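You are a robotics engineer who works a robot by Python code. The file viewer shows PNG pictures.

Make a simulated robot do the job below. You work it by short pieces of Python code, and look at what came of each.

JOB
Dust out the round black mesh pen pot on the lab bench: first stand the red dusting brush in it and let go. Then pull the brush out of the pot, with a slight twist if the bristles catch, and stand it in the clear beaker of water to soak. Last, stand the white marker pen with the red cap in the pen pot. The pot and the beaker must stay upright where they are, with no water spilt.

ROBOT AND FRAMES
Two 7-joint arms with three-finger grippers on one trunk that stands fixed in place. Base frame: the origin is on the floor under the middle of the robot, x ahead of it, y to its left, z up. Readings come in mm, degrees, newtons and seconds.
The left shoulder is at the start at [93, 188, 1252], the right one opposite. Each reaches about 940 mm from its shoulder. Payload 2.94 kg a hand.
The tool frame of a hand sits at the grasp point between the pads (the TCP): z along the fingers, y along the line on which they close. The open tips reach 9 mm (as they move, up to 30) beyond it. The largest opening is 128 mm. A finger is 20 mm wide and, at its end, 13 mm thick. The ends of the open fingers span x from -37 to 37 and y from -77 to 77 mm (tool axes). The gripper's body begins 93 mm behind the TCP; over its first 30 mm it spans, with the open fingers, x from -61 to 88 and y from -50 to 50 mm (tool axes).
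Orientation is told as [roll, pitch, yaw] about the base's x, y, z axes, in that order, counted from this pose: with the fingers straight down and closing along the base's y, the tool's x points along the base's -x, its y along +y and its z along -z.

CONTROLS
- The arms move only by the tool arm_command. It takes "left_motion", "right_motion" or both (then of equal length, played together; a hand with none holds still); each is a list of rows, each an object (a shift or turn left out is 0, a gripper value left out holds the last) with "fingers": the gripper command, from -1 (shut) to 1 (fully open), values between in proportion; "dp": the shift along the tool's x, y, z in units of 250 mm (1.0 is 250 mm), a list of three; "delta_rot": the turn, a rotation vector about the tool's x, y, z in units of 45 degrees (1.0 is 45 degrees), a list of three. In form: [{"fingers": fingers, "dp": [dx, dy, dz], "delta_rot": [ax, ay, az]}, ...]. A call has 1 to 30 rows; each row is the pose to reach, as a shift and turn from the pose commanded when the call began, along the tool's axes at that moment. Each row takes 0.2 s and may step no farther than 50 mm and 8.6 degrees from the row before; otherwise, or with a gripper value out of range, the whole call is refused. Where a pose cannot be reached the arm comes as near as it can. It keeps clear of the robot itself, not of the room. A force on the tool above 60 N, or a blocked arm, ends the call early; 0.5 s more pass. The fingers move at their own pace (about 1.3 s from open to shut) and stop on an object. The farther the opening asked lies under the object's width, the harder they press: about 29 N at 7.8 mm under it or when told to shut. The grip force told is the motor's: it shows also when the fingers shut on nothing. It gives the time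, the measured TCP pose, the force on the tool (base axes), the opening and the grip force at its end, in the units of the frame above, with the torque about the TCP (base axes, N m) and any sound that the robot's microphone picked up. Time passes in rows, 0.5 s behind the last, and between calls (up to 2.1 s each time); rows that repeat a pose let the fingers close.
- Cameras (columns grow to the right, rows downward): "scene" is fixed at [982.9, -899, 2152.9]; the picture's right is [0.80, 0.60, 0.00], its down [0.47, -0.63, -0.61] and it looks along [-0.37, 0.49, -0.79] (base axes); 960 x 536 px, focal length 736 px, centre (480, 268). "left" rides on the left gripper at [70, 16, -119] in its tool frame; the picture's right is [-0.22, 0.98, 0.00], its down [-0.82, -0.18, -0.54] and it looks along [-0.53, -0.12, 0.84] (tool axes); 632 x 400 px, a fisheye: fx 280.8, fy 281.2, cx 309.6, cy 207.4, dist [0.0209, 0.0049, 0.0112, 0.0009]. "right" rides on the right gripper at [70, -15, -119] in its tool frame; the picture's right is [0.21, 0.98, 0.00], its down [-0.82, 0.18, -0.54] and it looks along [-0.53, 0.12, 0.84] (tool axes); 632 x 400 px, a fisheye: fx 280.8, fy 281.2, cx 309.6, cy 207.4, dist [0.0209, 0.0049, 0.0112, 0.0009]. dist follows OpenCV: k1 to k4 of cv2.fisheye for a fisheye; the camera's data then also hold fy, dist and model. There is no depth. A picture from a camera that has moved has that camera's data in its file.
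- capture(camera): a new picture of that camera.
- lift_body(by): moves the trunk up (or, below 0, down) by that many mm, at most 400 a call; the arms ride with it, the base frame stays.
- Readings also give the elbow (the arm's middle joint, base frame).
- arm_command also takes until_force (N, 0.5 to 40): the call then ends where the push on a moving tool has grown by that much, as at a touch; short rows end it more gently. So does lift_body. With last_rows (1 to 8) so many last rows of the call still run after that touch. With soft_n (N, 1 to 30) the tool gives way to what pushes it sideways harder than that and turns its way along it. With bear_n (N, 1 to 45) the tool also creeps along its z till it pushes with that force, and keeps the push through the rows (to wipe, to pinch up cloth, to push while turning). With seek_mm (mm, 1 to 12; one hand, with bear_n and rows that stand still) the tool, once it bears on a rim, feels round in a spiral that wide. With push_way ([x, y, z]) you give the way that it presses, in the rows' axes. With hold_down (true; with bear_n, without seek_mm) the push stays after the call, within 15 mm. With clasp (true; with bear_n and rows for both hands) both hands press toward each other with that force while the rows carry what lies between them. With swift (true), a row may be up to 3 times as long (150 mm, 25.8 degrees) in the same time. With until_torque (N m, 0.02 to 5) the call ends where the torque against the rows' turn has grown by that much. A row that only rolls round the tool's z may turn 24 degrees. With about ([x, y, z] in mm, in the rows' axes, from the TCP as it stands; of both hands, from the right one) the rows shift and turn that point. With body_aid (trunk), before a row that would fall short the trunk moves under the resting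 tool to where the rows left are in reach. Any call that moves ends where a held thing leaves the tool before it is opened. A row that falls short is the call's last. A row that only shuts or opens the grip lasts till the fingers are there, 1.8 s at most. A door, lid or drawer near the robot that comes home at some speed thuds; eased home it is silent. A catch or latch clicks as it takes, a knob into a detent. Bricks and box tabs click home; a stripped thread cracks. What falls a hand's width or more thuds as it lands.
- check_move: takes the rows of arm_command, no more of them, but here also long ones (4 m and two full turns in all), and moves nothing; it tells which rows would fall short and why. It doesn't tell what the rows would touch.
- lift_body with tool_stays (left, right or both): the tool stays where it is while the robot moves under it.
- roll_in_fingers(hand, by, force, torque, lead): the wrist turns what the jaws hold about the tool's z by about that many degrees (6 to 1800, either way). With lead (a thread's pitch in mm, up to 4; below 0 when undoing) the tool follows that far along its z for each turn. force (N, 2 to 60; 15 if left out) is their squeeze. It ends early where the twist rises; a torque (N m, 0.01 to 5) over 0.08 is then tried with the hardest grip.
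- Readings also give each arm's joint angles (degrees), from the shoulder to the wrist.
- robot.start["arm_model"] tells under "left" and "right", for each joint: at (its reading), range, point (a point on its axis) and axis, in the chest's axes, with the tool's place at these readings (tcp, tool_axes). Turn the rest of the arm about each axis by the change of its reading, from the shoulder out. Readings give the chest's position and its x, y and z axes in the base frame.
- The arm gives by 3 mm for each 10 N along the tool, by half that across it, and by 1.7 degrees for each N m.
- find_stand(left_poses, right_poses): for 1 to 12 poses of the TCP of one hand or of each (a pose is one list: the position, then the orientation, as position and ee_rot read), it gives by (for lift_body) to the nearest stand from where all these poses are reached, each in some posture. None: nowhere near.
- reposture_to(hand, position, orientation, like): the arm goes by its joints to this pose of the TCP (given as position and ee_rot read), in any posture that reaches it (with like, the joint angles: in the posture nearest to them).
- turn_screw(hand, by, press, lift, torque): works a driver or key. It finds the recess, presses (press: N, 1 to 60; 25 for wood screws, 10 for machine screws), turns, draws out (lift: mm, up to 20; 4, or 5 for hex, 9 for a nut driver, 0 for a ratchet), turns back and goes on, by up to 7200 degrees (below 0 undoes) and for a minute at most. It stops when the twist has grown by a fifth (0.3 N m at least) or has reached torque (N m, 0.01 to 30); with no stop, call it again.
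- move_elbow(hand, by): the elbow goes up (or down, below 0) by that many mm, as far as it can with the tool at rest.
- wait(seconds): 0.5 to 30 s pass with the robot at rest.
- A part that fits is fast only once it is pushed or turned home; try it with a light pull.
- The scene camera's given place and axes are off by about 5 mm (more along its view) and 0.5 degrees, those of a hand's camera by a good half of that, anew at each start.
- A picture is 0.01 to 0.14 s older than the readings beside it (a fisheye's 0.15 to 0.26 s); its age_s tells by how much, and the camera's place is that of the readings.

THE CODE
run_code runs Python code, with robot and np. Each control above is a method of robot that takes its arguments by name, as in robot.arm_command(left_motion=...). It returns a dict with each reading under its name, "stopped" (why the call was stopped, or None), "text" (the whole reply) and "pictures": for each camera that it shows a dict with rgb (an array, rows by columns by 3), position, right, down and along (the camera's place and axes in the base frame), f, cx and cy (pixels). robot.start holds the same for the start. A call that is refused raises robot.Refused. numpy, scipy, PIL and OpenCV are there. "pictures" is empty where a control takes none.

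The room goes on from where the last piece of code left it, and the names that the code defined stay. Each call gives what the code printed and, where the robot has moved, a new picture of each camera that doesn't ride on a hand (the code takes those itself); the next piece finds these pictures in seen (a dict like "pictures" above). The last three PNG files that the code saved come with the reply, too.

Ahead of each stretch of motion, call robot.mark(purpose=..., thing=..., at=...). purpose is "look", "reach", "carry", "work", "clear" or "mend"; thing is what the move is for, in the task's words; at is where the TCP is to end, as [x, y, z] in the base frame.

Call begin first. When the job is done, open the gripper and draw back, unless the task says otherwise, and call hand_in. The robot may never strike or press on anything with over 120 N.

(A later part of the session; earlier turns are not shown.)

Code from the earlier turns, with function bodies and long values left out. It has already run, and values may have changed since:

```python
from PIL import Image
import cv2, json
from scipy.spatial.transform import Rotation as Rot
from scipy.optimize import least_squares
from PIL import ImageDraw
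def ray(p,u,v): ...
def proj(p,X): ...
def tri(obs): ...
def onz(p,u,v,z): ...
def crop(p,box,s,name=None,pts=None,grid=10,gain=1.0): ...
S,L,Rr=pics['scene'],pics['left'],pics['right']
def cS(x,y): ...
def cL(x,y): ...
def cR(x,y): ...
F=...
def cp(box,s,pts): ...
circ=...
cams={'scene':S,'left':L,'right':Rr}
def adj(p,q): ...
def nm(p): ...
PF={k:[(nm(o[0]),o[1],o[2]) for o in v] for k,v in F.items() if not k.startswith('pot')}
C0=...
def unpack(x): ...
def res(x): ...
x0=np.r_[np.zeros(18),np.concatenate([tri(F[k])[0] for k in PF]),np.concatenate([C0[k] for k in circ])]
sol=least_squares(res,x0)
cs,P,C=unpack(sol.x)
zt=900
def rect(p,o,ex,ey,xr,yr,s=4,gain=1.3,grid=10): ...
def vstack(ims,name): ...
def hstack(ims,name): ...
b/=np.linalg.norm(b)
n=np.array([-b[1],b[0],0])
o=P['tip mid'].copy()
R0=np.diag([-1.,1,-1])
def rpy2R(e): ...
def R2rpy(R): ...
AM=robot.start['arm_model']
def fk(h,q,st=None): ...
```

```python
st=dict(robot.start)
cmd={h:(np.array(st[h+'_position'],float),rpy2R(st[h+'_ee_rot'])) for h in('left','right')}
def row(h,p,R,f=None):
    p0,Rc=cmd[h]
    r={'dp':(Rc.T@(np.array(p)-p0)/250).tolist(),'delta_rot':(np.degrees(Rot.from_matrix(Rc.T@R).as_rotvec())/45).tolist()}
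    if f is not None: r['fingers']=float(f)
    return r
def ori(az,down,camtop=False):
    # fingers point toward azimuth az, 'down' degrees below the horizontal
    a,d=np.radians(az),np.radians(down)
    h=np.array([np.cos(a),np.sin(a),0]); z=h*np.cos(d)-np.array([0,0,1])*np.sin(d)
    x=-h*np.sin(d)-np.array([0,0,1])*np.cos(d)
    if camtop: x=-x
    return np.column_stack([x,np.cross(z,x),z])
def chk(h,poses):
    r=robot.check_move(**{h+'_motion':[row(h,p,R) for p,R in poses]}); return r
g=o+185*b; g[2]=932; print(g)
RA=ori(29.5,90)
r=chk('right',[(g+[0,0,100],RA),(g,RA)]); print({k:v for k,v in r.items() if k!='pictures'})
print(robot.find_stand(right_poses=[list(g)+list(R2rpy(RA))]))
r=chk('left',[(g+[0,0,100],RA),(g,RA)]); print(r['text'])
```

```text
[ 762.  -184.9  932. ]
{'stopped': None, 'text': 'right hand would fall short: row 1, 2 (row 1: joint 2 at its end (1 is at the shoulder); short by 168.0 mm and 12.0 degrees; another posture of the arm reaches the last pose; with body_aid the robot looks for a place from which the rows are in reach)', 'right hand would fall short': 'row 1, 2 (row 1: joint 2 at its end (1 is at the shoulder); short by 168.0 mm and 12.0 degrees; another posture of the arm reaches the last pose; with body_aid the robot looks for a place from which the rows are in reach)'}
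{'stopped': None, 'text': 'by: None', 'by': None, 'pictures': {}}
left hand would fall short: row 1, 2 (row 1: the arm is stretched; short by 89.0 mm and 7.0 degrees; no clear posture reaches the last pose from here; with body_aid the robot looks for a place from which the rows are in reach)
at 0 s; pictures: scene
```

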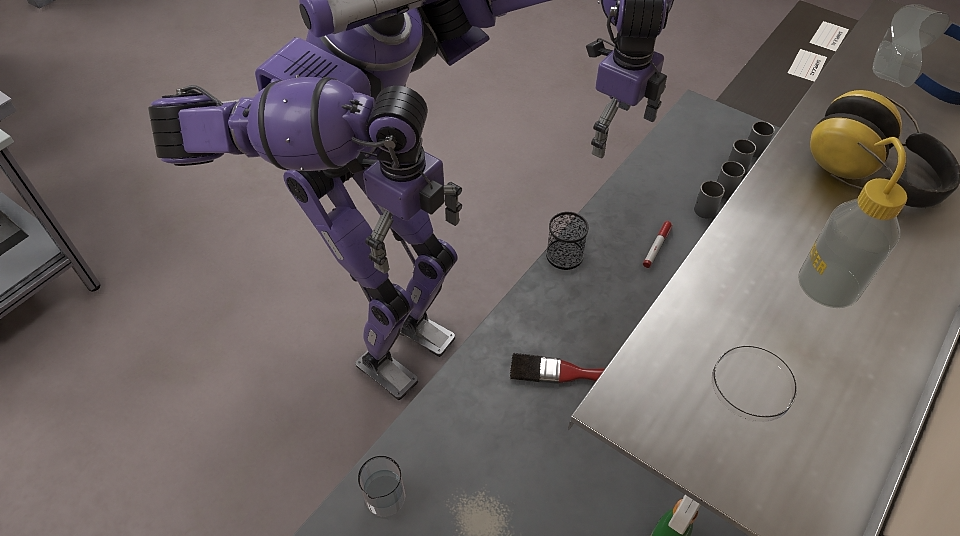

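```python
def rodr(a,t):
    K=np.array([[0,-a[2],a[1]],[a[2],0,-a[0]],[-a[1],a[0],0]]); return np.eye(3)+np.sin(t)*K+(1-np.cos(t))*K@K
MM={h:dict(P=np.array(AM[h]['point']),A=np.array(AM[h]['axis'])/np.linalg.norm(AM[h]['axis'],axis=1)[:,None],at=np.array(AM[h]['at']),rg=np.array(AM[h]['range']),tcp=np.array(AM[h]['tcp']),T=np.array(AM[h]['tool_axes']).T) for h in AM}
def fk(h,q,s=None):
    s=s or st; m=MM[h]; R=np.eye(3); t=np.zeros(3); pts=[];axs=[]
    for i in range(7):
        p=m['P'][i];a=m['A'][i]; pts.append(R@p+t); axs.append(R@a)
        Ri=rodr(a,np.radians(q[i]-m['at'][i])); t=t+R@(p-Ri@p); R=R@Ri
    Cc=np.array(s['chest axes']).T; c=np.array(s['chest position'])
    return Cc@(R@m['tcp']+t)+c, Cc@R@m['T'], np.array(pts)@Cc.T+c, np.array(axs)@Cc.T
def ik(h,p,R,q0,s=None,it=80,mg=2):
    q=np.array(q0,float); rg=MM[h]['rg']
    for _ in range(it):
        pp,RR,pts,axs=fk(h,q,s)
        e=np.r_[np.array(p)-pp,300*Rot.from_matrix(R@RR.T).as_rotvec()]
        if np.linalg.norm(e)<.05: break
        J=np.vstack([np.cross(axs,pp-pts).T,300*axs.T])
        free=np.ones(7,bool)
        for k in range(3):
            Jf=J*free; dq=np.degrees(Jf.T@np.linalg.solve(Jf@Jf.T+25*np.eye(6),e))
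            bad=((q<=rg[:,0]+mg+1e-6)&(dq<0))|((q>=rg[:,1]-mg-1e-6)&(dq>0))
            if not bad.any(): break
            free&=~bad
        dq*=min(1,15/max(abs(dq).max(),1e-9)); q=np.clip(q+dq,rg[:,0]+mg,rg[:,1]-mg)
    return q,np.linalg.norm(e)
rng=np.random.default_rng(0)
def sols(h,p,R,N=40,s=None):
    rg=MM[h]['rg']; out=[]
    for _ in range(N):
        q,e=ik(h,p,R,rng.uniform(rg[:,0],rg[:,1]),s)
        if e<.5: out.append(q)
    return sorted(out,key=lambda q:(q[5]>0,q[0]))
for q in sols('right',g,RA,60): print(q,fk('right',q)[2][3])
for s_,dn in[(185,90),(185,85),(175,90),(165,90),(150,90),(140,90)]:
    gg=o+s_*b; gg[2]=932
    print(s_,dn,robot.find_stand(right_poses=[list(gg)+list(R2rpy(ori(29.5,dn)))])['text'])
```

```text
[  87.7   21.7    2.2   43.4   16.3 -106.   -22.6] [ 432.  -215.8 1106.1]
[  89.7   31.7  -25.1   43.6   45.2 -100.4  -12.9] [ 435.  -259.1 1131.2]
[ 90.8  33.8 -31.6  43.6  51.6 -98.5 -11.2] [ 436.  -267.  1139.8]
[ 92.2  35.8 -38.5  43.7  58.1 -96.3  -9.6] [ 437.1 -274.1 1149.7]
[ 93.9  37.8 -45.8  43.8  64.9 -93.8  -8.3] [ 438.3 -280.3 1161. ]
[ 95.4  39.1 -51.3  43.9  69.9 -91.9  -7.4] [ 439.3 -284.  1169.9]
[ 112.2   43.  -102.    44.2  112.8  -73.7   -7.9] [ 448.3 -278.3 1252.6]
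[ 114.    42.5 -107.4   44.1  117.6  -71.9   -8.8] [ 449.2 -273.8 1260.5]
[ 114.8   42.3 -109.6   44.1  119.6  -71.2   -9.2] [ 449.5 -271.7 1263.6]
[116.8   3.1 115.8  44.  -95.5 -80.5 -52.1] [ 443.6  -86.1 1222.5]
[ 117.5   41.1 -118.2   44.   127.5  -68.6  -11. ] [ 450.8 -262.7 1274.9]
[ 117.9   40.9 -119.5   44.   128.8  -68.2  -11.4] [ 450.9 -261.2 1276.6]
[118.    3.8 119.7  44.  -99.1 -79.  -51.9] [ 444.4  -87.5 1229.3]
[ 118.2   40.7 -120.3   44.   129.6  -68.   -11.6] [ 451.  -260.2 1277.6]
[ 121.9   38.  -133.4   43.8  142.6  -64.6  -15.5] [ 452.6 -242.6 1291.9]
[ 123.9   35.7 -141.9   43.7  151.7  -62.8  -18.6] [ 453.3 -229.5 1299.1]
[ 124.5   10.   144.8   43.7 -123.7  -69.7  -48.1] [ 449.2 -107.2 1270.3]
[  87.7   22.3    0.6   43.5 -161.9  105.8  158. ] [ 432.  -218.7 1106.9]
[  88.2   27.5  -13.3   43.5 -146.9  103.4  163.3] [ 433.4 -242.2 1117.7]
[  89.4   31.3  -23.9   43.6 -136.   100.7  166.7] [ 434.8 -257.6 1129.5]
[ 91.1  10.5  33.4  43.7 161.9 105.9 144.2] [ 431.4 -158.1 1106.8]
[  91.2   34.6  -34.3   43.7 -125.8   97.6  169.5] [ 436.3 -270.1 1143.5]
[ 96.4   4.8  55.   44.  139.7 101.7 136.4] [ 433.1 -123.2 1125.4]
[100.5   2.5  68.1  44.1 127.2  97.9 132.8] [ 434.8 -106.7 1142.3]
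[105.6   1.1  83.1  44.2 113.5  92.9 129.8] [ 437.2  -93.1 1165.4]
[108.    1.   90.1  44.2 107.4  90.4 128.9] [ 438.4  -88.9 1177. ]
[121.8   6.7 133.1  43.9  68.2  73.9 129.5] [ 447.   -95.5 1252.1]
[124.    9.2 142.2  43.8  59.   70.6 131.3] [ 448.7 -104.2 1266.5]
[124.    9.2 142.4  43.8  58.9  70.5 131.3] [ 448.8 -104.3 1266.8]
[ 124.1   35.6 -142.5   43.8  -27.6   62.7  161.2] [ 453.4 -228.6 1299.7]
[124.1   9.3 142.7  43.7  58.6  70.4 131.4] [ 448.8 -104.6 1267.2]
[124.1   9.4 142.9  43.7  58.4  70.4 131.4] [ 448.8 -104.8 1267.5]
[124.2   9.4 142.9  43.7  58.4  70.4 131.4] [ 448.9 -104.9 1267.5]
185 90 by: None
185 85 by: None
175 90 by: None
165 90 by: None
150 90 by: 0.0
140 90 by: 0.0
at 0 s; pictures: scene
```

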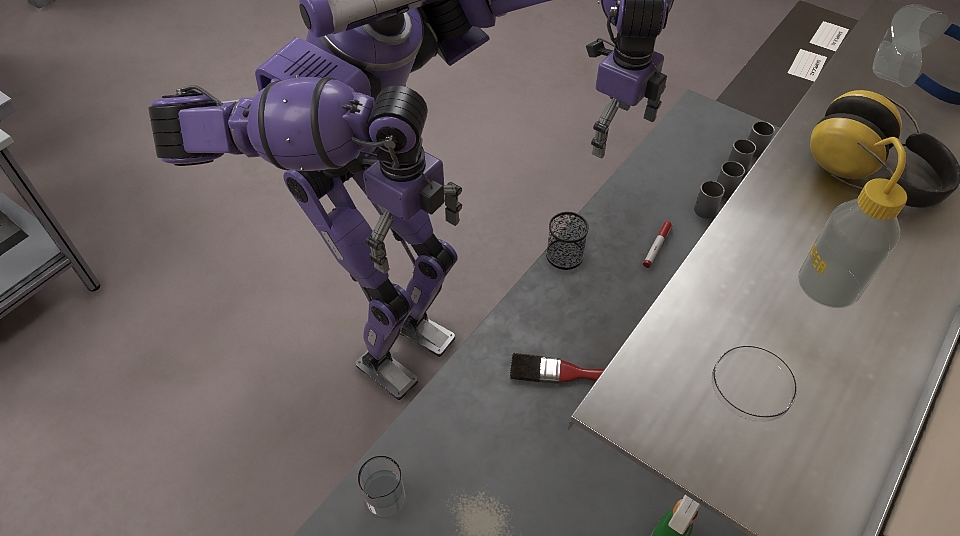

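```python
from scipy.spatial.transform import Slerp
for e in (2,15,25,30,35,44,60,90,120,135,144):
    pts=fk('right',[100,41,-65,e,85,-87,-6])[2]; print(e,round(np.linalg.norm(pts[5]-pts[1])),end='; ')
print()
def sim(h,q,poses,N=12,pr=True):
    p0,Ra=fk(h,q)[:2]
    for p,R in poses:
        sl=Slerp([0,1],Rot.from_matrix([Ra,R])); em=0; m6=999
        for t in np.linspace(0,1,N+1)[1:]:
            q,e=ik(h,p0+(np.array(p)-p0)*t,sl(t).as_matrix(),q); em=max(em,e); m6=min(m6,abs(q[5]))
        if pr: print(np.array(p),q,'elbow',fk(h,q)[2][3],'err',round(em,1),'min j6',round(m6))
        p0,Ra=np.array(p),R
    return q
pre=g+[-35,-20,100]
qpre,e=ik('right',pre,RA,[105,48,-75,52,90,-95,-6]); print(qpre,e)
q0=np.array(st['right_joint angles'])
for t in np.linspace(0,1,9):
    p,R,pts,_=fk('right',q0+(qpre-q0)*t); print(p,R2rpy(R),pts[5],pts[3])
for azp,azb in[(80,15),(65,10),(45,0)]:
    print('--',azp,azb)
    sim('right',qpre,[(g,RA),(g+[-20,-10,80],RA),([525,5,1200],ori(azp,0)),([540,55,1080],ori(azp,22)),([525,5,1200],ori(azp,0)),([553,-620,1200],ori(azb,0)),([580,-615,1085],ori(azb,15))])
m=P['pen end']-P['cap end']; m[2]=0; m/=np.linalg.norm(m); azm=np.degrees(np.arctan2(m[1],m[0])); print(azm)
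gm=P['pen end']-30*m; gm[2]=932; RM=ori(azm,90,True); print(gm,R2rpy(RM))
for az in (-83,-100,-70):
    print('--',az)
    sim('left',np.array(st['left_joint angles']),[(gm+[-10,0,80],RM),(gm,RM),(gm+[-10,10,60],RM),([650,200,1120],ori(az,15,True)),([532,40,1120],ori(az,15,True)),([532,30,1035],ori(az,20,True))])
print(chk('left',[(gm+[-10,0,80],RM),(gm,RM),(gm+[-10,10,60],RM),([650,200,1120],ori(-83,15,True)),([532,40,1120],ori(-83,15,True)),([532,30,1035],ori(-83,20,True))])['text'])
for via in ([480,-350,1100],[520,-330,1060],[453,-361,1050],[560,-250,1100]):
    print(via,chk('right',[(via,ori(10,90)),(pre,RA),(g,RA)])['text'])
```

```text
2 701; 15 702; 25 697; 30 692; 35 686; 44 673; 60 638; 90 540; 120 405; 135 327; 144 277; 
[106.7  54.5 -71.2  61.5  91.5 -91.9   1.2] 0.00023945502563642044
[ 453.3 -361.5 1272. ] [-0.1  0.  -0. ] [ 453.2 -361.3 1510. ] [ 152.4 -491.  1428.9]
[ 471.5 -418.3 1247.9] [ 6.9 -3.1 -5. ] [ 456.4 -445.7 1483.8] [ 143.7 -521.  1381.5]
[ 495.7 -452.3 1204. ] [13.2 -3.9 -7.4] [ 473.2 -504.1 1435.2] [ 154.4 -539.1 1330.1]
[ 528.9 -457.5 1149.9] [17.9 -3.2 -6.9] [ 507.3 -528.7 1375.9] [ 183.6 -543.  1281.8]
[ 569.4 -433.8 1096.5] [20.5 -2.2 -3.4] [ 555.9 -516.4 1319.3] [ 227.4 -531.6 1243.5]
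[ 612.6 -386.7 1053.1] [20.3 -1.3  2.7] [ 611.2 -469.5 1276.3] [ 280.3 -504.8 1220.4]
[ 653.9 -326.1 1025.9] [17.  -0.9 10.8] [ 663.3 -395.2 1253.4] [ 335.1 -463.9 1215.2]
[ 691.7 -262.7 1017.9] [10.3 -0.7 20. ] [ 703.6 -303.5 1252.1] [ 384.6 -411.1 1228.6]
[ 727.  -204.9 1032. ] [-0.  -0.  29.5] [ 727. -205. 1270.] [ 422.2 -349.6 1258.3]
-- 80 15
[ 762.  -184.9  932. ] [102.2  42.6 -73.3  44.1  88.7 -83.9  -5.9] elbow [ 443.3 -290.  1206.6] err 0.0 min j6 84
[ 742.  -194.9 1012. ] [106.3  50.6 -71.8  55.8  90.6 -90.3  -0.9] elbow [ 432.  -328.4 1247.8] err 0.0 min j6 84
[ 525    5 1200] [ 56.6  64.4 -22.4 120.6 130.4 -30.2 -50.9] elbow [ 277.6 -477.5 1100.6] err 0.0 min j6 30
[ 540   55 1080] [ 75.2  66.1 -50.7 117.2 107.  -29.3 -31.4] elbow [ 333.  -454.3 1155.3] err 0.0 min j6 29
[ 525    5 1200] [ 56.9  64.9 -23.  120.6 131.3 -29.8 -51.6] elbow [ 277.8 -478.8 1103.6] err 0.0 min j6 28
[ 553 -620 1200] [ -2.9  68.3  46.7  87.4 138.6 -37.3 -64. ] elbow [  24.7 -545.3 1121. ] err 0.0 min j6 29
[ 580 -615 1085] [ -2.   73.4  32.3  83.  134.5 -35.4 -62.9] elbow [  43.5 -552.2 1139.8] err 0.0 min j6 35
-- 65 10
[ 762.  -184.9  932. ] [102.2  42.6 -73.3  44.1  88.7 -83.9  -5.9] elbow [ 443.3 -290.  1206.6] err 0.0 min j6 84
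[ 742.  -194.9 1012. ] [106.3  50.6 -71.8  55.8  90.6 -90.3  -0.9] elbow [ 432.  -328.4 1247.8] err 0.0 min j6 84
[ 525    5 1200] [ 61.9  76.7 -35.6 132.5  62.5  -6.3  19.9] elbow [ 265.8 -507.  1169.4] err 0.0 min j6 6
[ 540   55 1080] [ 71.8  65.9 -48.9 127.4  59.7 -29.   18.3] elbow [ 324.1 -458.3 1142.7] err 0.0 min j6 8
[ 525    5 1200] [ 61.9  76.7 -35.6 132.5  62.4  -6.3  19.9] elbow [ 265.8 -507.  1169.4] err 0.0 min j6 6
[ 553 -620 1200] [-44.9  87.1  51.5  90.7  39.9  27.6  55.3] elbow [   9.  -556.6 1284.2] err 0.0 min j6 2
[ 580 -615 1085] [-43.5  97.7  36.8  85.7  43.7  25.6  53.7] elbow [  69.7 -556.6 1300.2] err 0.0 min j6 26
-- 45 0
[ 762.  -184.9  932. ] [102.2  42.6 -73.3  44.1  88.7 -83.9  -5.9] elbow [ 443.3 -290.  1206.6] err 0.0 min j6 84
[ 742.  -194.9 1012. ] [106.3  50.6 -71.8  55.8  90.6 -90.3  -0.9] elbow [ 432.  -328.4 1247.8] err 0.0 min j6 84
[ 525    5 1200] [ 44.4  15.5   0.1 142.   40.6 -65.9  -1.8] elbow [ 233.6 -256.7  901.4] err 7.4 min j6 37
[ 540   55 1080] [ 44.1   7.5  -9.  135.5  27.5 -82.9  -4.8] elbow [ 222.5 -203.3  891. ] err 5.5 min j6 69
[ 525    5 1200] [ 44.4  15.5   0.1 142.   40.6 -65.9  -1.8] elbow [ 233.6 -256.7  901.4] err 7.4 min j6 66
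[ 553 -620 1200] [-23.8  75.3  47.7 100.5 -15.3   6.1  99.6] elbow [ -16. -554. 1197.] err 15.6 min j6 1
[ 580 -615 1085] [-23.5  84.8  32.9  95.5 -13.6   3.8 101.8] elbow [  27.2 -562.  1229.3] err 0.0 min j6 4
-82.72430020473419
[686.  128.6 932. ] [ 0.   0.  97.3]
-- -83
[ 676.   128.6 1012. ] [114.9  55.7 -88.2  77.5 -78.9  81.1 -37.1] elbow [ 421.1  344.8 1295.8] err 0.0 min j6 81
[686.  128.6 932. ] [108.8  51.6 -90.1  73.1 -82.   74.7 -38.7] elbow [ 430.5  332.1 1254.3] err 0.0 min j6 75
[676.  138.6 992. ] [113.1  56.2 -88.8  77.7 -79.8  79.3 -37.8] elbow [ 419.6  350.4 1286.8] err 0.0 min j6 75
[ 650  200 1120] [ 77.   79.1 -53.3  77.9 -15.9  65.4 -88.9] elbow [ 293.1  496.6 1213.3] err 0.0 min j6 63
[ 532   40 1120] [ 76.   83.6 -56.1 116.1 -20.2  31.6 -80. ] elbow [ 273.   509.8 1228.2] err 0.0 min j6 32
[ 532   30 1035] [ 75.   78.7 -63.3 113.8 -27.6  28.3 -81.2] elbow [ 289.3  497.9 1200.2] err 0.0 min j6 28
-- -100
[ 676.   128.6 1012. ] [114.9  55.7 -88.2  77.5 -78.9  81.1 -37.1] elbow [ 421.1  344.8 1295.8] err 0.0 min j6 81
[686.  128.6 932. ] [108.8  51.6 -90.1  73.1 -82.   74.7 -38.7] elbow [ 430.5  332.1 1254.3] err 0.0 min j6 75
[676.  138.6 992. ] [113.1  56.2 -88.8  77.7 -79.8  79.3 -37.8] elbow [ 419.6  350.4 1286.8] err 0.0 min j6 75
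[ 650  200 1120] [ 86.3  67.7 -57.1  57.2 -19.8  90.7 -93.2] elbow [ 353.6  444.9 1201.2] err 0.0 min j6 74
[ 532   40 1120] [ 80.3  75.5 -56.6 101.9 -20.4  55.1 -84.3] elbow [ 313.3  481.6 1207.5] err 0.0 min j6 55
[ 532   30 1035] [ 78.   71.3 -61.7 100.  -27.2  52.1 -87.2] elbow [ 322.8  470.  1180.2] err 0.0 min j6 52
-- -70
[ 676.   128.6 1012. ] [114.9  55.7 -88.2  77.5 -78.9  81.1 -37.1] elbow [ 421.1  344.8 1295.8] err 0.0 min j6 81
[686.  128.6 932. ] [108.8  51.6 -90.1  73.1 -82.   74.7 -38.7] elbow [ 430.5  332.1 1254.3] err 0.0 min j6 75
[676.  138.6 992. ] [113.1  56.2 -88.8  77.7 -79.8  79.3 -37.8] elbow [ 419.6  350.4 1286.8] err 0.0 min j6 75
[ 650  200 1120] [ 70.3  86.  -50.2  91.4 -13.4  46.  -86.5] elbow [ 253.7  520.1 1227.8] err 0.0 min j6 46
[ 532   40 1120] [ 77.6  88.6 -60.8 126.4 -22.5  11.9 -74.2] elbow [ 254.2  519.6 1250.6] err 0.0 min j6 12
[ 532   30 1035] [ 78.9  83.  -71.5 123.6 -29.2   8.  -75.3] elbow [ 278.8  506.3 1225.3] err 0.0 min j6 8
every row is in reach
[480, -350, 1100] right hand would fall short: row 2, 3 (row 2: joint 2 at its end (1 is at the shoulder); short by 108.0 mm and 8.0 degrees; another posture of the arm reaches the last pose; with body_aid the robot looks for a place from which the rows are in reach)
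[520, -330, 1060] right hand would fall short: row 2, 3 (row 2: joint 2 at its end (1 is at the shoulder); short by 107.0 mm and 9.0 degrees; another posture of the arm reaches the last pose; with body_aid the robot looks for a place from which the rows are in reach)
[453, -361, 1050] right hand would fall short: row 2, 3 (row 2: joint 2 at its end (1 is at the shoulder); short by 107.0 mm and 7.0 degrees; another posture of the arm reaches the last pose; with body_aid the robot looks for a place from which the rows are in reach)
[560, -250, 1100] right hand would fall short: row 2, 3 (row 2: joint 2 at its end (1 is at the shoulder); short by 113.0 mm and 12.0 degrees; another posture of the arm reaches the last pose; with body_aid the robot looks for a place from which the rows are in reach)
at 0 s; pictures: scene
```

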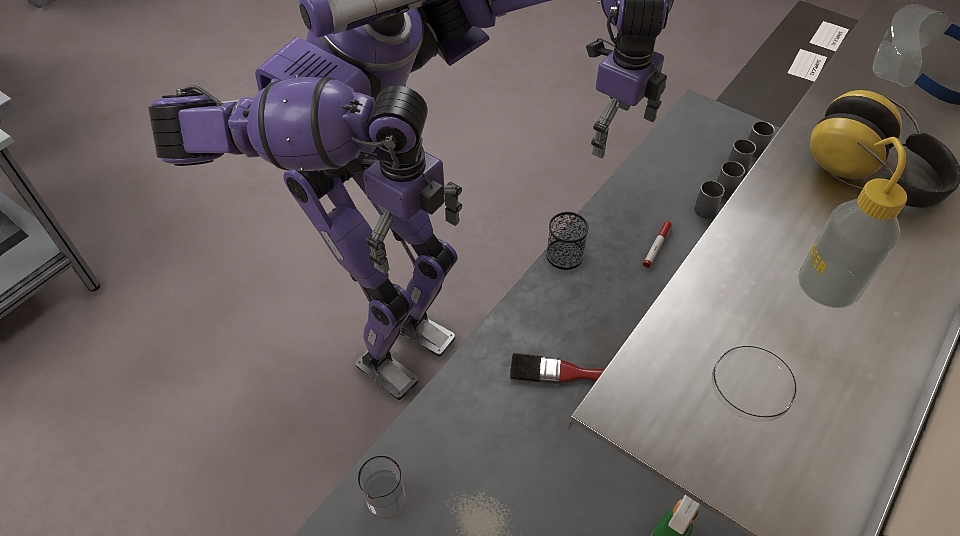

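```python
from scipy.interpolate import PchipInterpolator
def pose(h): return np.array(st[h+'_position'],float),rpy2R(st[h+'_ee_rot'])
def upd(r,pr=True):
    for k,v in r.items():
        if k not in('pictures','text'): st[k]=v
    for h in('left','right'): cmd[h]=pose(h)
    if pr: print(r['text'])
def fo(mm): return float(np.clip(mm/64-1,-1,1))
def path(h,wps,v=40,w=7.5,nmin=2):
    p0,Ra=cmd[h]
    Ps=[p0]+[np.array(x[0],float) for x in wps]; Rs=[Ra]+[x[1] for x in wps]
    d=[max(np.linalg.norm(Ps[i+1]-Ps[i])/v,np.degrees(Rot.from_matrix(Rs[i].T@Rs[i+1]).magnitude())/w,1e-3) for i in range(len(wps))]
    s=np.r_[0,np.cumsum(d)]
    Y=np.array([np.r_[p,Rot.from_matrix(Ra.T@R).as_rotvec()] for p,R in zip(Ps,Rs)])
    I=PchipInterpolator(s,Y)
    N=max(nmin,int(np.ceil(s[-1]))+2)
    while True:
        wt=np.array([min(1,(i+.7)/2.5,(N-i-.3)/2.5) for i in range(N)]); ss=np.r_[0,np.cumsum(wt)]/wt.sum()*s[-1]
        y=I(ss); RR=Rot.from_rotvec(y[:,3:])
        if np.linalg.norm(np.diff(y[:,:3],axis=0),axis=1).max()<49 and np.degrees((RR[:-1].inv()*RR[1:]).magnitude()).max()<8.5: break
        N+=1
    return [(y[i,:3],Ra@RR[i].as_matrix()) for i in range(1,N+1)]
fing={'left':1.,'right':1.}
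def rows(h,ps,f=None,fspan=(0,.7)):
    N=len(ps); out=[]
    for i,(p,R) in enumerate(ps):
        ff=None
        if f is not None:
            t=np.clip(((i+1)/N-fspan[0])/max(fspan[1]-fspan[0],1e-6),0,1); ff=fing[h]+(f-fing[h])*t
        out.append(row(h,p,R,ff))
    return out
def go(h,wps,f=None,fspan=(0,.7),v=40,w=7.5,nmin=2,**kw):
    ps=path(h,wps,v,w,nmin); rs=rows(h,ps,f,fspan); assert len(rs)<=30,len(rs)
    c=robot.check_move(**{h+'_motion':rs})['text']
    if 'every row is in reach' not in c: print('NOT MOVED',c); return None
    r=robot.arm_command(**{h+'_motion':rs},**kw)
    if f is not None: fing[h]=f
    print(len(rs),'rows'); upd(r); return r
def grip(h,f):
    r=robot.arm_command(**{h+'_motion':[{'fingers':float(f)}]}); fing[h]=f; upd(r); return r
def cap(c,name=None,s=2,gain=1.3):
    p=robot.capture(camera=c)['pictures'][c]; p=dict(p); p['poses']={h:pose(h) for h in('left','right')}
    if name: crop(p,(0,0,p['rgb'].shape[1],p['rgb'].shape[0]),s,name,grid=50,gain=gain)
    return p
t=gm+[0,0,60]
robot.mark(purpose='reach',thing='white marker pen with the red cap',at=gm.tolist())
r=go('left',[(t,RM)],f=fo(44),fspan=(.2,.8))
L1=cap('left','a.png')
```

```text
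15 rows
time: 3.5
left_position: [684.8, 126.9, 992.2]
left_ee_rot: [0.0, 0.0, 97.2]
left_ft_force: [-0.1, -0.3, -0.3]
left_ft_torque: [0.01, 0.0, -0.02]
left_opening: 44.4
left_grip_force: 0.0
left_joint angles: [113.2, 53.8, -88.4, 74.7, -79.8, 79.9, -38.5]
left_elbow: [426.7, 335.8, 1285.9]
right_position: [453.2, -361.1, 1271.7]
right_ee_rot: [0.0, -0.1, 0.0]
right_ft_force: [0.3, -0.8, 0.5]
right_ft_torque: [0.02, 0.0, 0.01]
right_opening: 128.3
right_grip_force: 0.0
right_joint angles: [18.3, 124.0, 27.5, 98.8, 125.3, -100.8, 27.8]
right_elbow: [152.3, -488.6, 1430.4]
left joints allow a turn about the tool's z of: [130.0, -150.0]
trunk travel left (down, up): [-444.0, 103.0]
chest position: [45.6, 0.1, 1237.2]
chest axes: [[0.9067, 0.0, -0.4217], [0.0, 1.0, 0.0001], [0.4217, 0.0, 0.9067]]
at 4 s; pictures: scene, a.png
```

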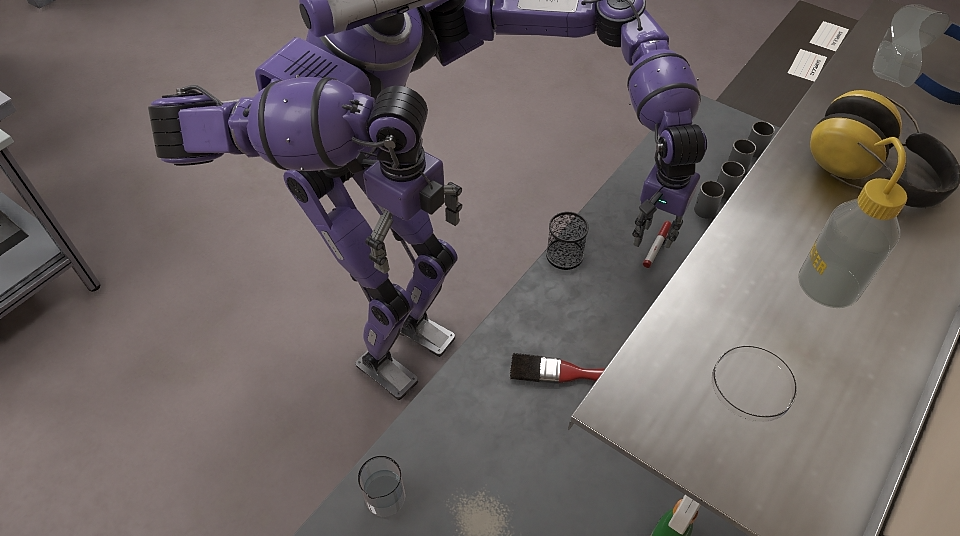

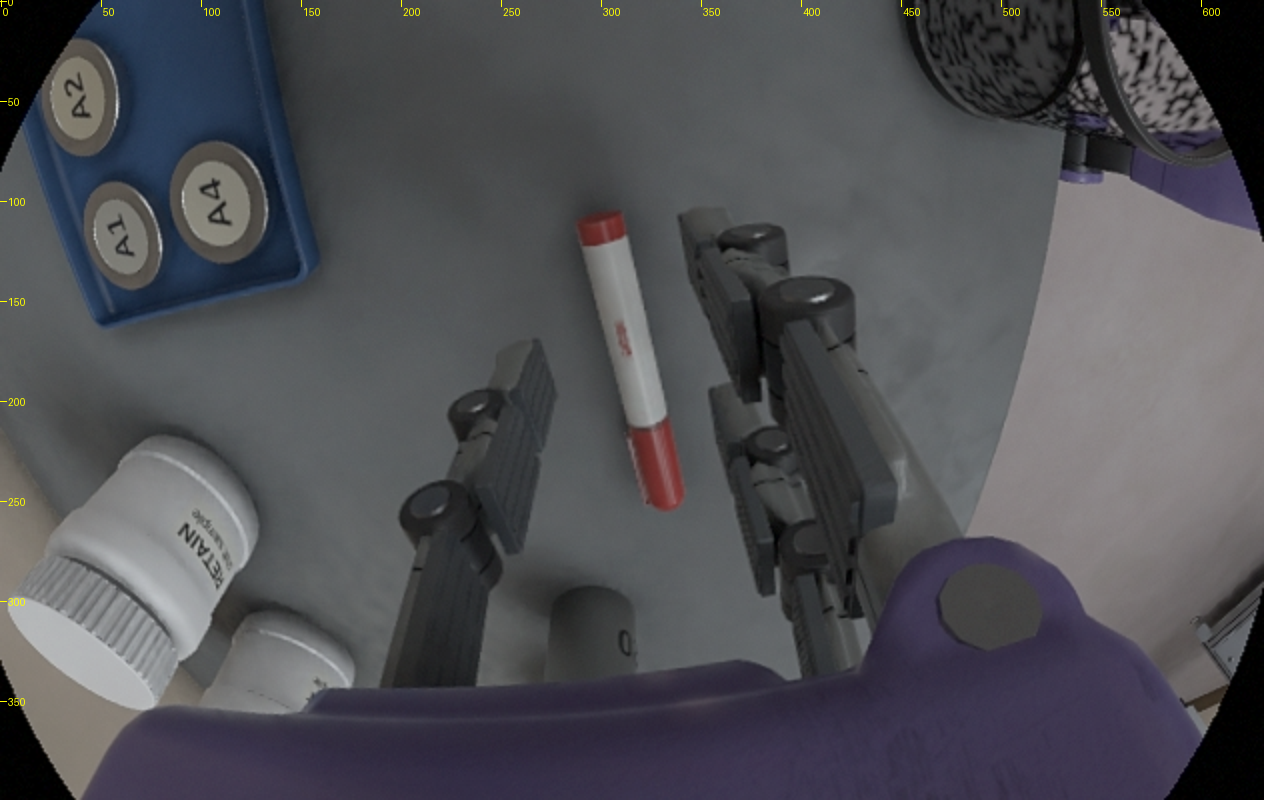

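```python
S1=cap('scene')
L['poses']={h:(np.array(robot.start[h+'_position']),rpy2R(robot.start[h+'_ee_rot'])) for h in('left','right')}; Rr['poses']=L['poses']
def tray(p,h,u,v):
    o_,d=ray(p,u,v); t,R=p['poses'][h]; return R.T@(o_-t),R.T@d
def tplane(p,h,u,v,ax,val):
    o_,d=tray(p,h,u,v); return o_+d*(val-o_[ax])/d[ax]
print(tray(L1,'left',309.6,207.4),tray(L,'left',309.6,207.4))
for nme,p,pts in[('open',L,[(861,207,37),(863,258,17),(863,400,-17),(864,447,-37),(388,405,10),(415,458,-10)]),('44',L1,[(678,215,37),(684,262,17),(709,391,-17),(718,432,-37),(539,339,10),(556,390,-10)])]:
    for u,v,x in pts: print(nme,tplane(p,'left',u/2-.5,v/2-.5,0,x))
crop(L1,(220,90,420,270),6,'a.png',gain=1.4)
crop(S1,(620,190,700,280),12,'b.png',gain=1.4)
crop(L,(240,110,440,280),6,'c.png',gain=1.4)
```

```text
(array([  71. ,   15.6, -118.7]), array([-0.5, -0.1,  0.8])) (array([  68.7,   14.7, -117.4]), array([-0.5, -0.1,  0.8]))
open [37.  61.1 -0.8]
open [17.  69.6 21. ]
open [-17.   62.9   5. ]
open [-37.   65.6   9.6]
open [ 10.  -61.1   2.3]
open [-10.  -62.9   5.7]
44 [37.  23.5 25.5]
44 [17.  23.8 47.1]
44 [-17.   23.6  25.7]
44 [-37.   24.9  32.1]
44 [ 10.  -21.5  26.7]
44 [-10.  -22.5  31.6]
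at 4 s; pictures: a.png, b.png, c.png
```

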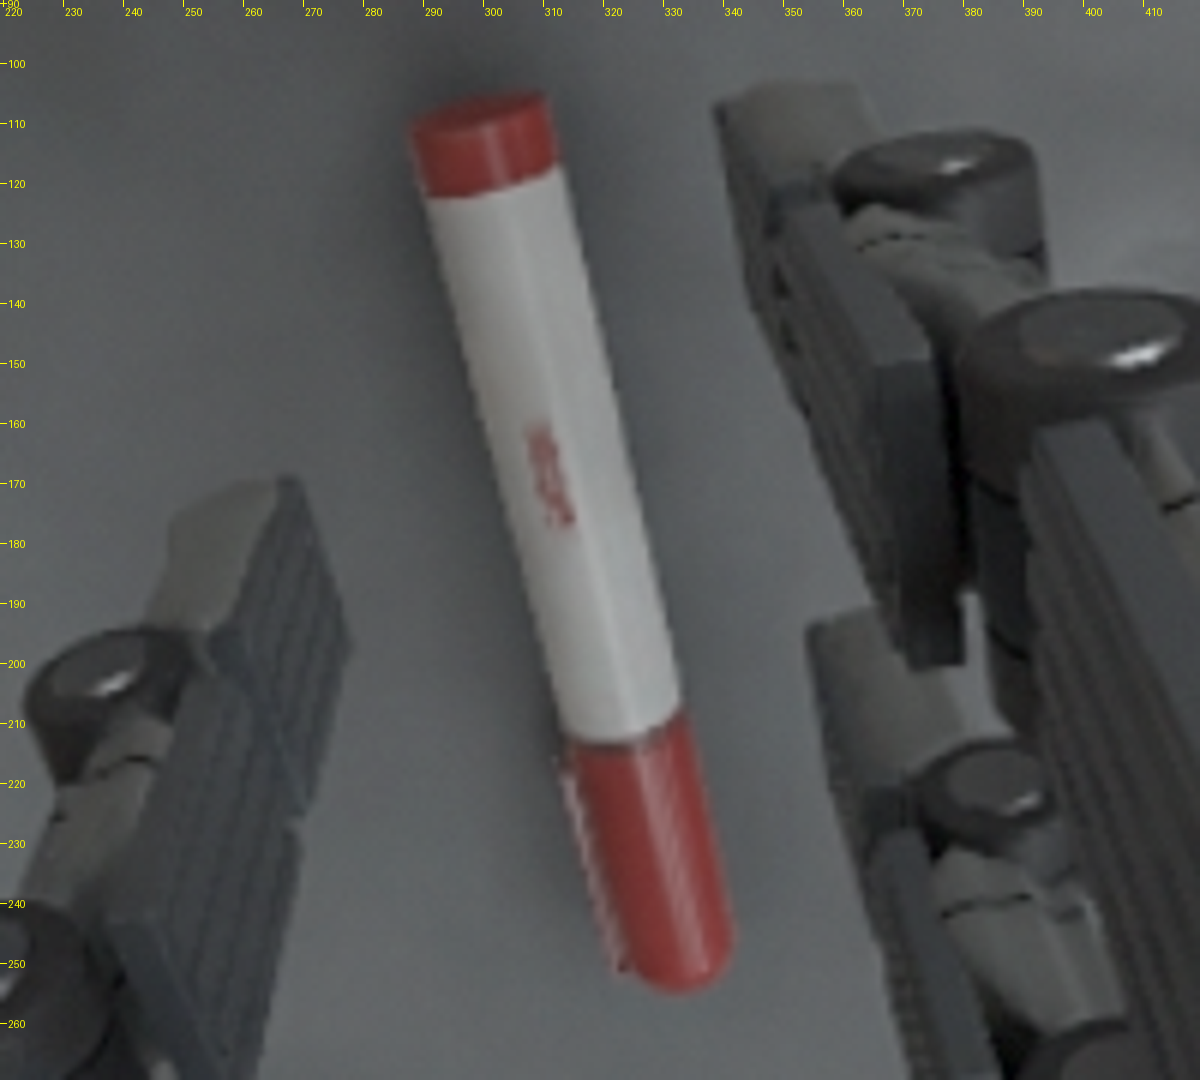

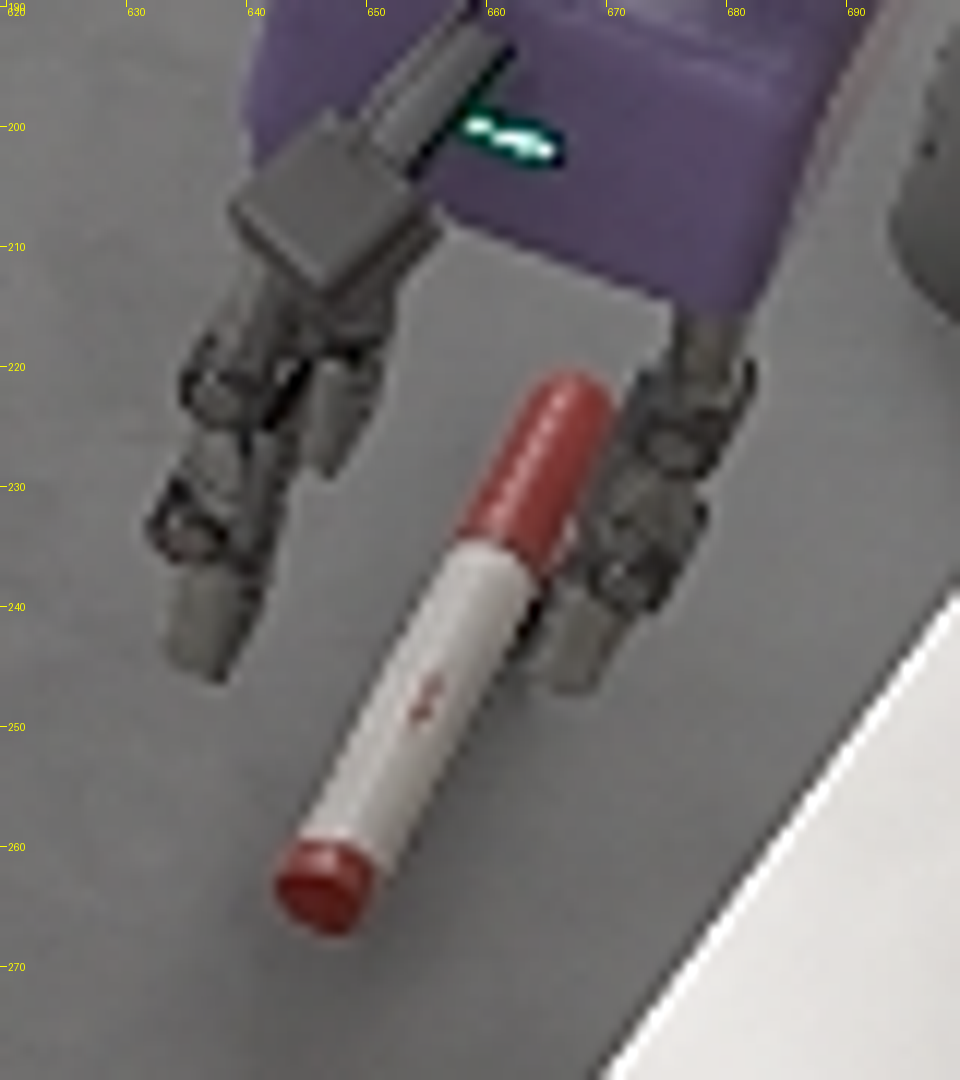

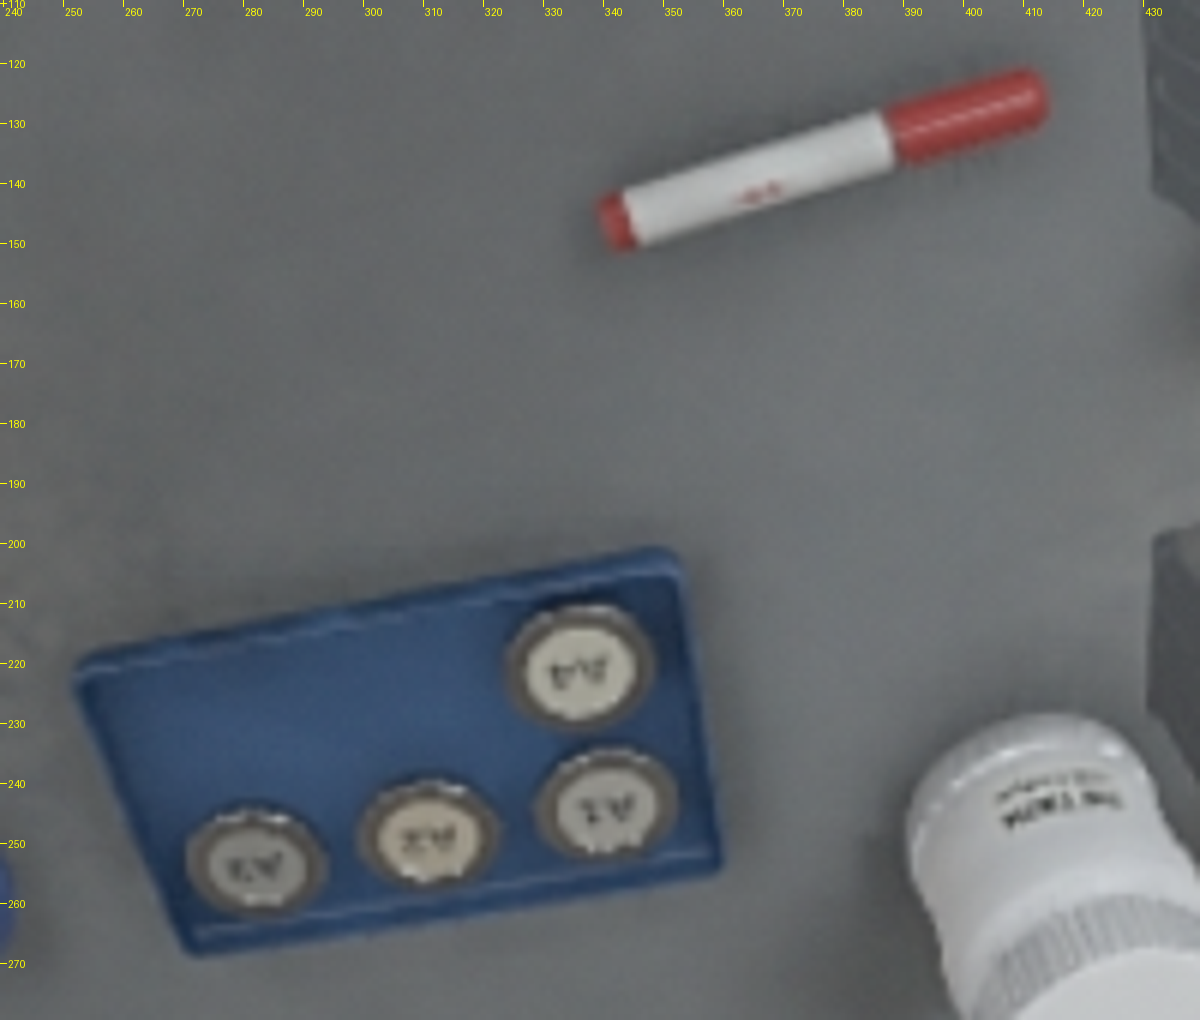

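```python
def px(p,box,s,x,y): return (p,box[0]+x/s-.5,box[1]+y/s-.5)
Sc=cs['scene']
def SC(p):
    q=dict(Sc); q['rgb']=p['rgb']; q['poses']=p.get('poses'); return q
for nme,a,c,s_ in[('ring',(494.5,181.5),(632,218),(338,866)),('cap',(623,721),(889,137),(497,558)),('logo',(551,474),(758,195),(426,697))]:
    for Lx in (L,cs['left']):
        print(nme,*tri([px(L1,(220,90),6,*a),px(Lx,(240,110),6,*c)]))
    print(nme,'+S',*tri([px(L1,(220,90),6,*a),px(cs['left'],(240,110),6,*c),px(Sc,(620,190),12,*s_)]))
for q in [(428,197),(561,166),(410,128),(549,95),(563,738),(690,707),(680,994)]:
    X=onz(*px(L1,(220,90),6,*q),909); print(q,X,cmd['left'][1].T@(X-cmd['left'][0]))
tl,Rl=pose('left')
tips=[tl+Rl@np.array([x,y,28.5]) for x,y in[(37,22),(17,22),(-17,22),(-37,22),(10,-22),(-10,-22),(37,33),(10,-33)]]
def circle(c,r,N=48): 
    a=np.linspace(0,2*np.pi,N,endpoint=False); return np.array(c[:3])+r*np.c_[np.cos(a),np.sin(a),0*a]
crop(S1,(620,190,700,280),10,'b.png',gain=1.4,pts=proj(Sc,tips))
crop(L1,(440,0,632,110),5,'a.png',gain=1.5,pts=np.r_[proj(L1,circle(C['pot_top'],C['pot_top'][3])),proj(L1,circle(C['pot_bot'],C['pot_bot'][3]))])
```

```text
ring [688.5 106.8 914. ] [array([-0.2,  0.5]), array([-0.2, -0.1])]
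ring [688.7 107.6 911. ] [array([-0.2,  0.5]), array([-0.2, -0.1])]
ring +S [689.1 107.8 909.9] [array([-0.7,  0.5]), array([-0.1, -0.2]), array([-0.1, -0. ])]
cap [678.3 185.1 912.6] [array([ 0., -0.]), array([ 0., -0.])]
cap [678.3 186.3 910.7] [array([ 0.1, -0.1]), array([0., 0.])]
cap +S [678.1 186.1 912.3] [array([0.3, 0.8]), array([0.2, 0.2]), array([-0.3,  0.3])]
logo [685.3 142.8 921.2] [array([-0.6,  0.8]), array([-0.4, -0.3])]
logo [685.3 143.8 918.9] [array([-0.5,  0.8]), array([-0.3, -0.3])]
logo +S [685.3 143.9 919.4] [array([-0.5,  1. ]), array([-0.3, -0.2]), array([-0.1,  0.1])]
(428, 197) [696.8 108.9 909. ] [19.4 -9.7 83.2]
(561, 166) [680.3 106.5 909. ] [19.6  7.  83.2]
(410, 128) [698. 100. 909.] [28.4 -9.7 83.2]
(549, 95) [681.   97.5 909. ] [28.6  7.5 83.2]
(563, 738) [687.1 189.6 909. ] [-61.9 -10.2  83.2]
(690, 707) [668.6 185.9 909. ] [-60.6   8.7  83.2]
(680, 994) [672.4 241.1 909. ] [-114.8   -2.    83.2]
at 4 s; pictures: b.png, a.png
```

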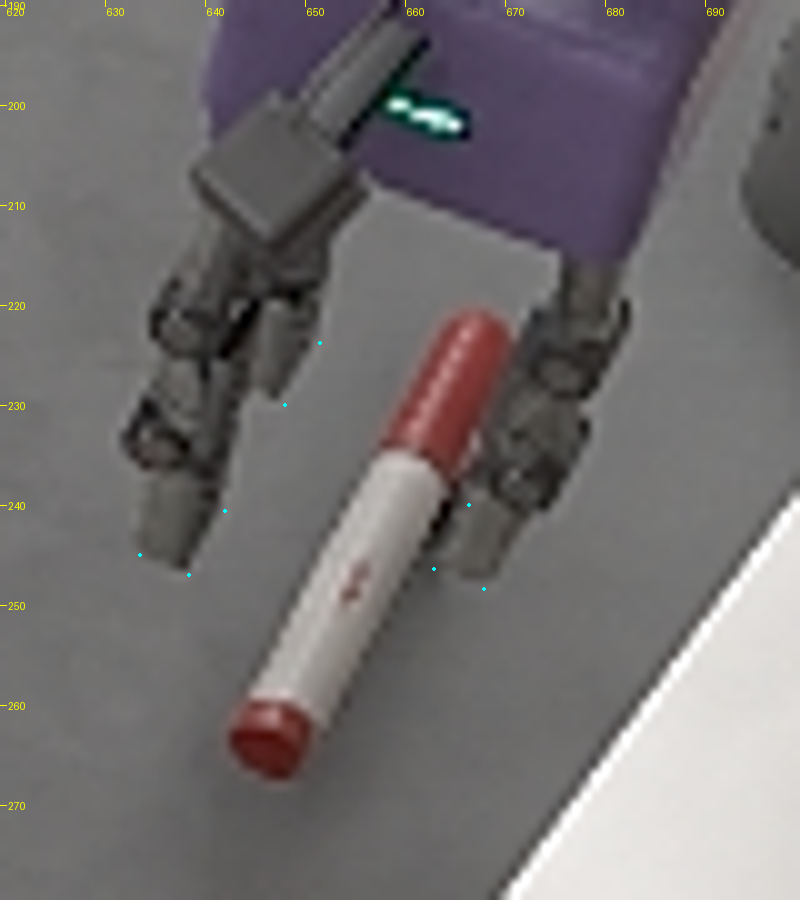

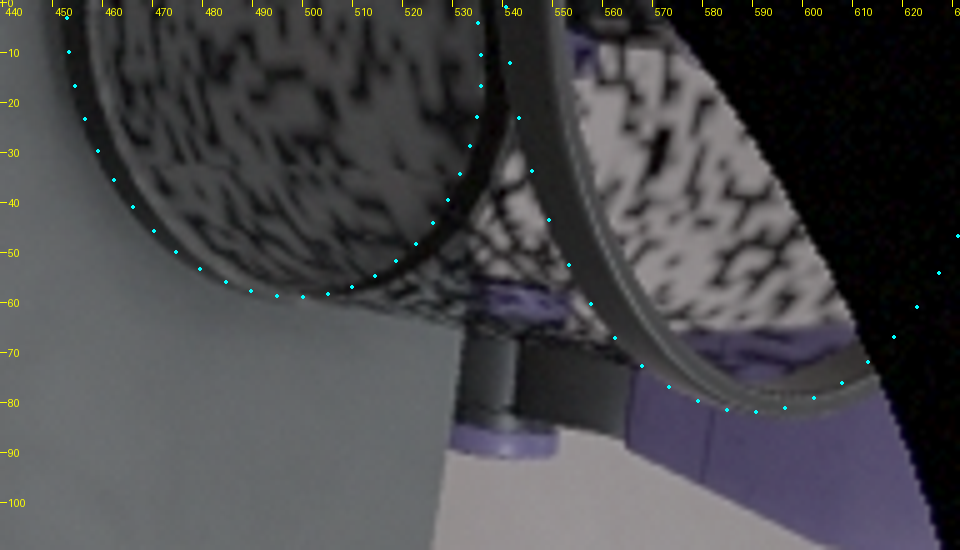

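```python
gm=np.array([686.0,127.0,933.0])
def go2(h,wps,f_end,f=None,fspan=(0,.7),v=40,w=7.5,**kw):
    ps=path(h,wps,v,w); rs=rows(h,ps,f,fspan); rs.append(row(h,*ps[-1],f_end)); assert len(rs)<=30
    c=robot.check_move(**{h+'_motion':rs})['text']
    if 'every row is in reach' not in c: print('NOT MOVED',c); return None
    r=robot.arm_command(**{h+'_motion':rs},**kw); fing[h]=f_end; upd(r); return r
robot.mark(purpose='reach',thing='white marker pen with the red cap',at=gm.tolist())
r=go2('left',[(gm,RM)],fo(6),v=20)
L2=cap('left','a.png')
```

```text
time: 5.5
left_position: [687.5, 128.0, 932.3]
left_ee_rot: [0.0, -0.1, 97.5]
left_ft_force: [-0.4, -0.3, -0.5]
left_ft_torque: [-0.01, 0.02, -0.01]
left_opening: 17.0
left_grip_force: 27.1
left_joint angles: [108.4, 51.4, -89.3, 72.7, -82.5, 75.2, -38.6]
left_elbow: [431.5, 330.2, 1251.7]
right_position: [453.3, -361.1, 1271.7]
right_ee_rot: [0.0, -0.1, 0.0]
right_ft_force: [-0.1, -0.2, -0.6]
right_ft_torque: [-0.01, 0.03, 0.0]
right_opening: 128.3
right_grip_force: 0.1
right_joint angles: [18.3, 124.0, 27.5, 98.8, 125.3, -100.8, 27.8]
right_elbow: [152.3, -488.6, 1430.4]
left joints allow a turn about the tool's z of: [130.0, -210.0]
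trunk travel left (down, up): [-444.0, 103.0]
chest position: [45.7, 0.2, 1237.2]
chest axes: [[0.9067, 0.0, -0.4218], [0.0, 1.0, 0.0], [0.4218, 0.0, 0.9067]]
at 6 s; pictures: scene, a.png
```

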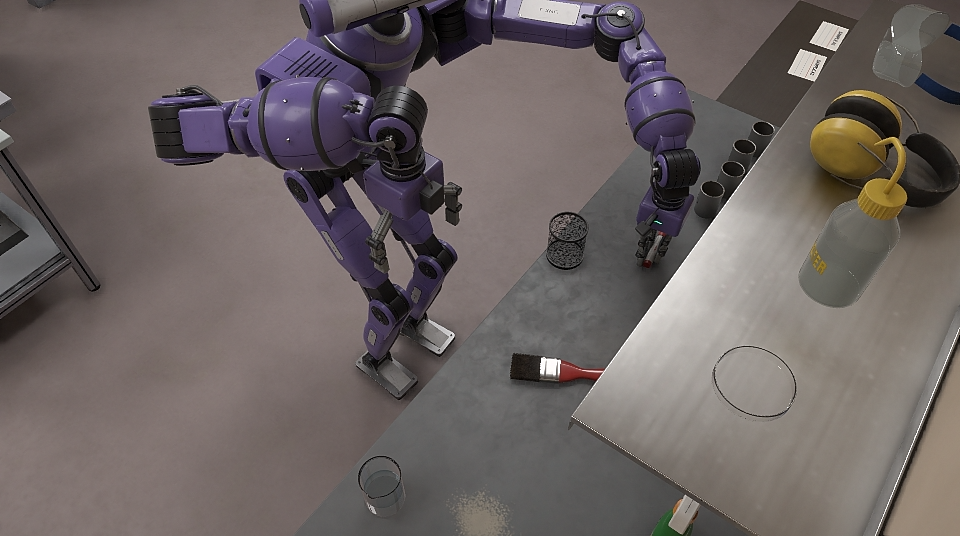

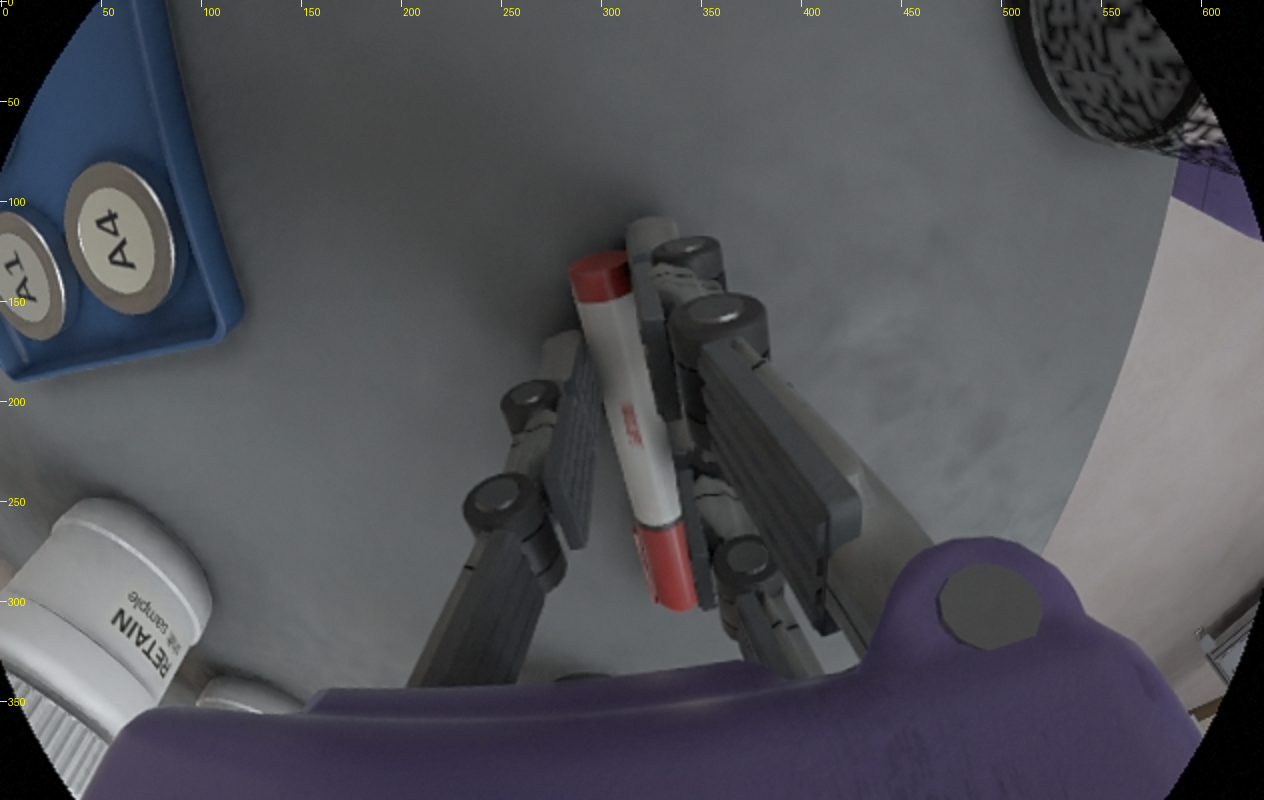

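```python
def upd(r,pr=True):
    for k,v in r.items():
        if k not in('pictures','text'): st[k]=v
    if pr: print('\n'.join(l for l in r['text'].split('\n') if not l.startswith(('chest','trunk'))))
def run(h,ps,rs,**kw):
    assert len(rs)<=30,len(rs)
    c=robot.check_move(**{h+'_motion':rs})['text']
    if 'every row is in reach' not in c: print('NOT MOVED',c); return None
    r=robot.arm_command(**{h+'_motion':rs},**kw); print(len(rs),'rows; stopped:',r['stopped']); upd(r)
    for x in rs:
        if 'fingers' in x: fing[h]=x['fingers']
    cmd[h]=ps[-1] if (r['stopped'] is None and np.linalg.norm(pose(h)[0]-ps[-1][0])<3) else pose(h)
    return r
def go(h,wps,f=None,fspan=(0,.7),v=40,w=7.5,nmin=2,f_end=None,**kw):
    ps=path(h,wps,v,w,nmin); rs=rows(h,ps,f,fspan)
    if f_end is not None: rs.append(row(h,*ps[-1],f_end))
    return run(h,ps,rs,**kw)
wl=np.array([665,200,1125.])
robot.mark(purpose='carry',thing='white marker pen with the red cap',at=wl.tolist())
r=go('left',[(gm+[0,3,45],RM),(wl,ori(-83,20,True))])
L3=cap('left','a.png')
```

```text
18 rows; stopped: None
time: 9.6
left_position: [665.4, 201.4, 1124.6]
left_ee_rot: [-0.1, 70.2, 97.1]
left_ft_force: [0.2, -0.1, 0.4]
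left_ft_torque: [-0.03, -0.02, 0.0]
left_opening: 17.0
left_grip_force: 26.9
left_joint angles: [81.9, 77.8, -55.5, 74.6, -21.4, 67.2, -84.7]
left_elbow: [310.0, 486.3, 1222.2]
right_position: [453.4, -361.0, 1271.7]
right_ee_rot: [0.0, -0.1, 0.0]
right_ft_force: [0.3, -0.4, -0.6]
right_ft_torque: [0.0, 0.0, 0.0]
right_opening: 128.3
right_grip_force: 0.0
right_joint angles: [18.4, 124.0, 27.5, 98.8, 125.3, -100.9, 27.8]
right_elbow: [151.8, -492.2, 1428.8]
left joints allow a turn about the tool's z of: [100.0, -80.0]
at 10 s; pictures: scene, a.png
```

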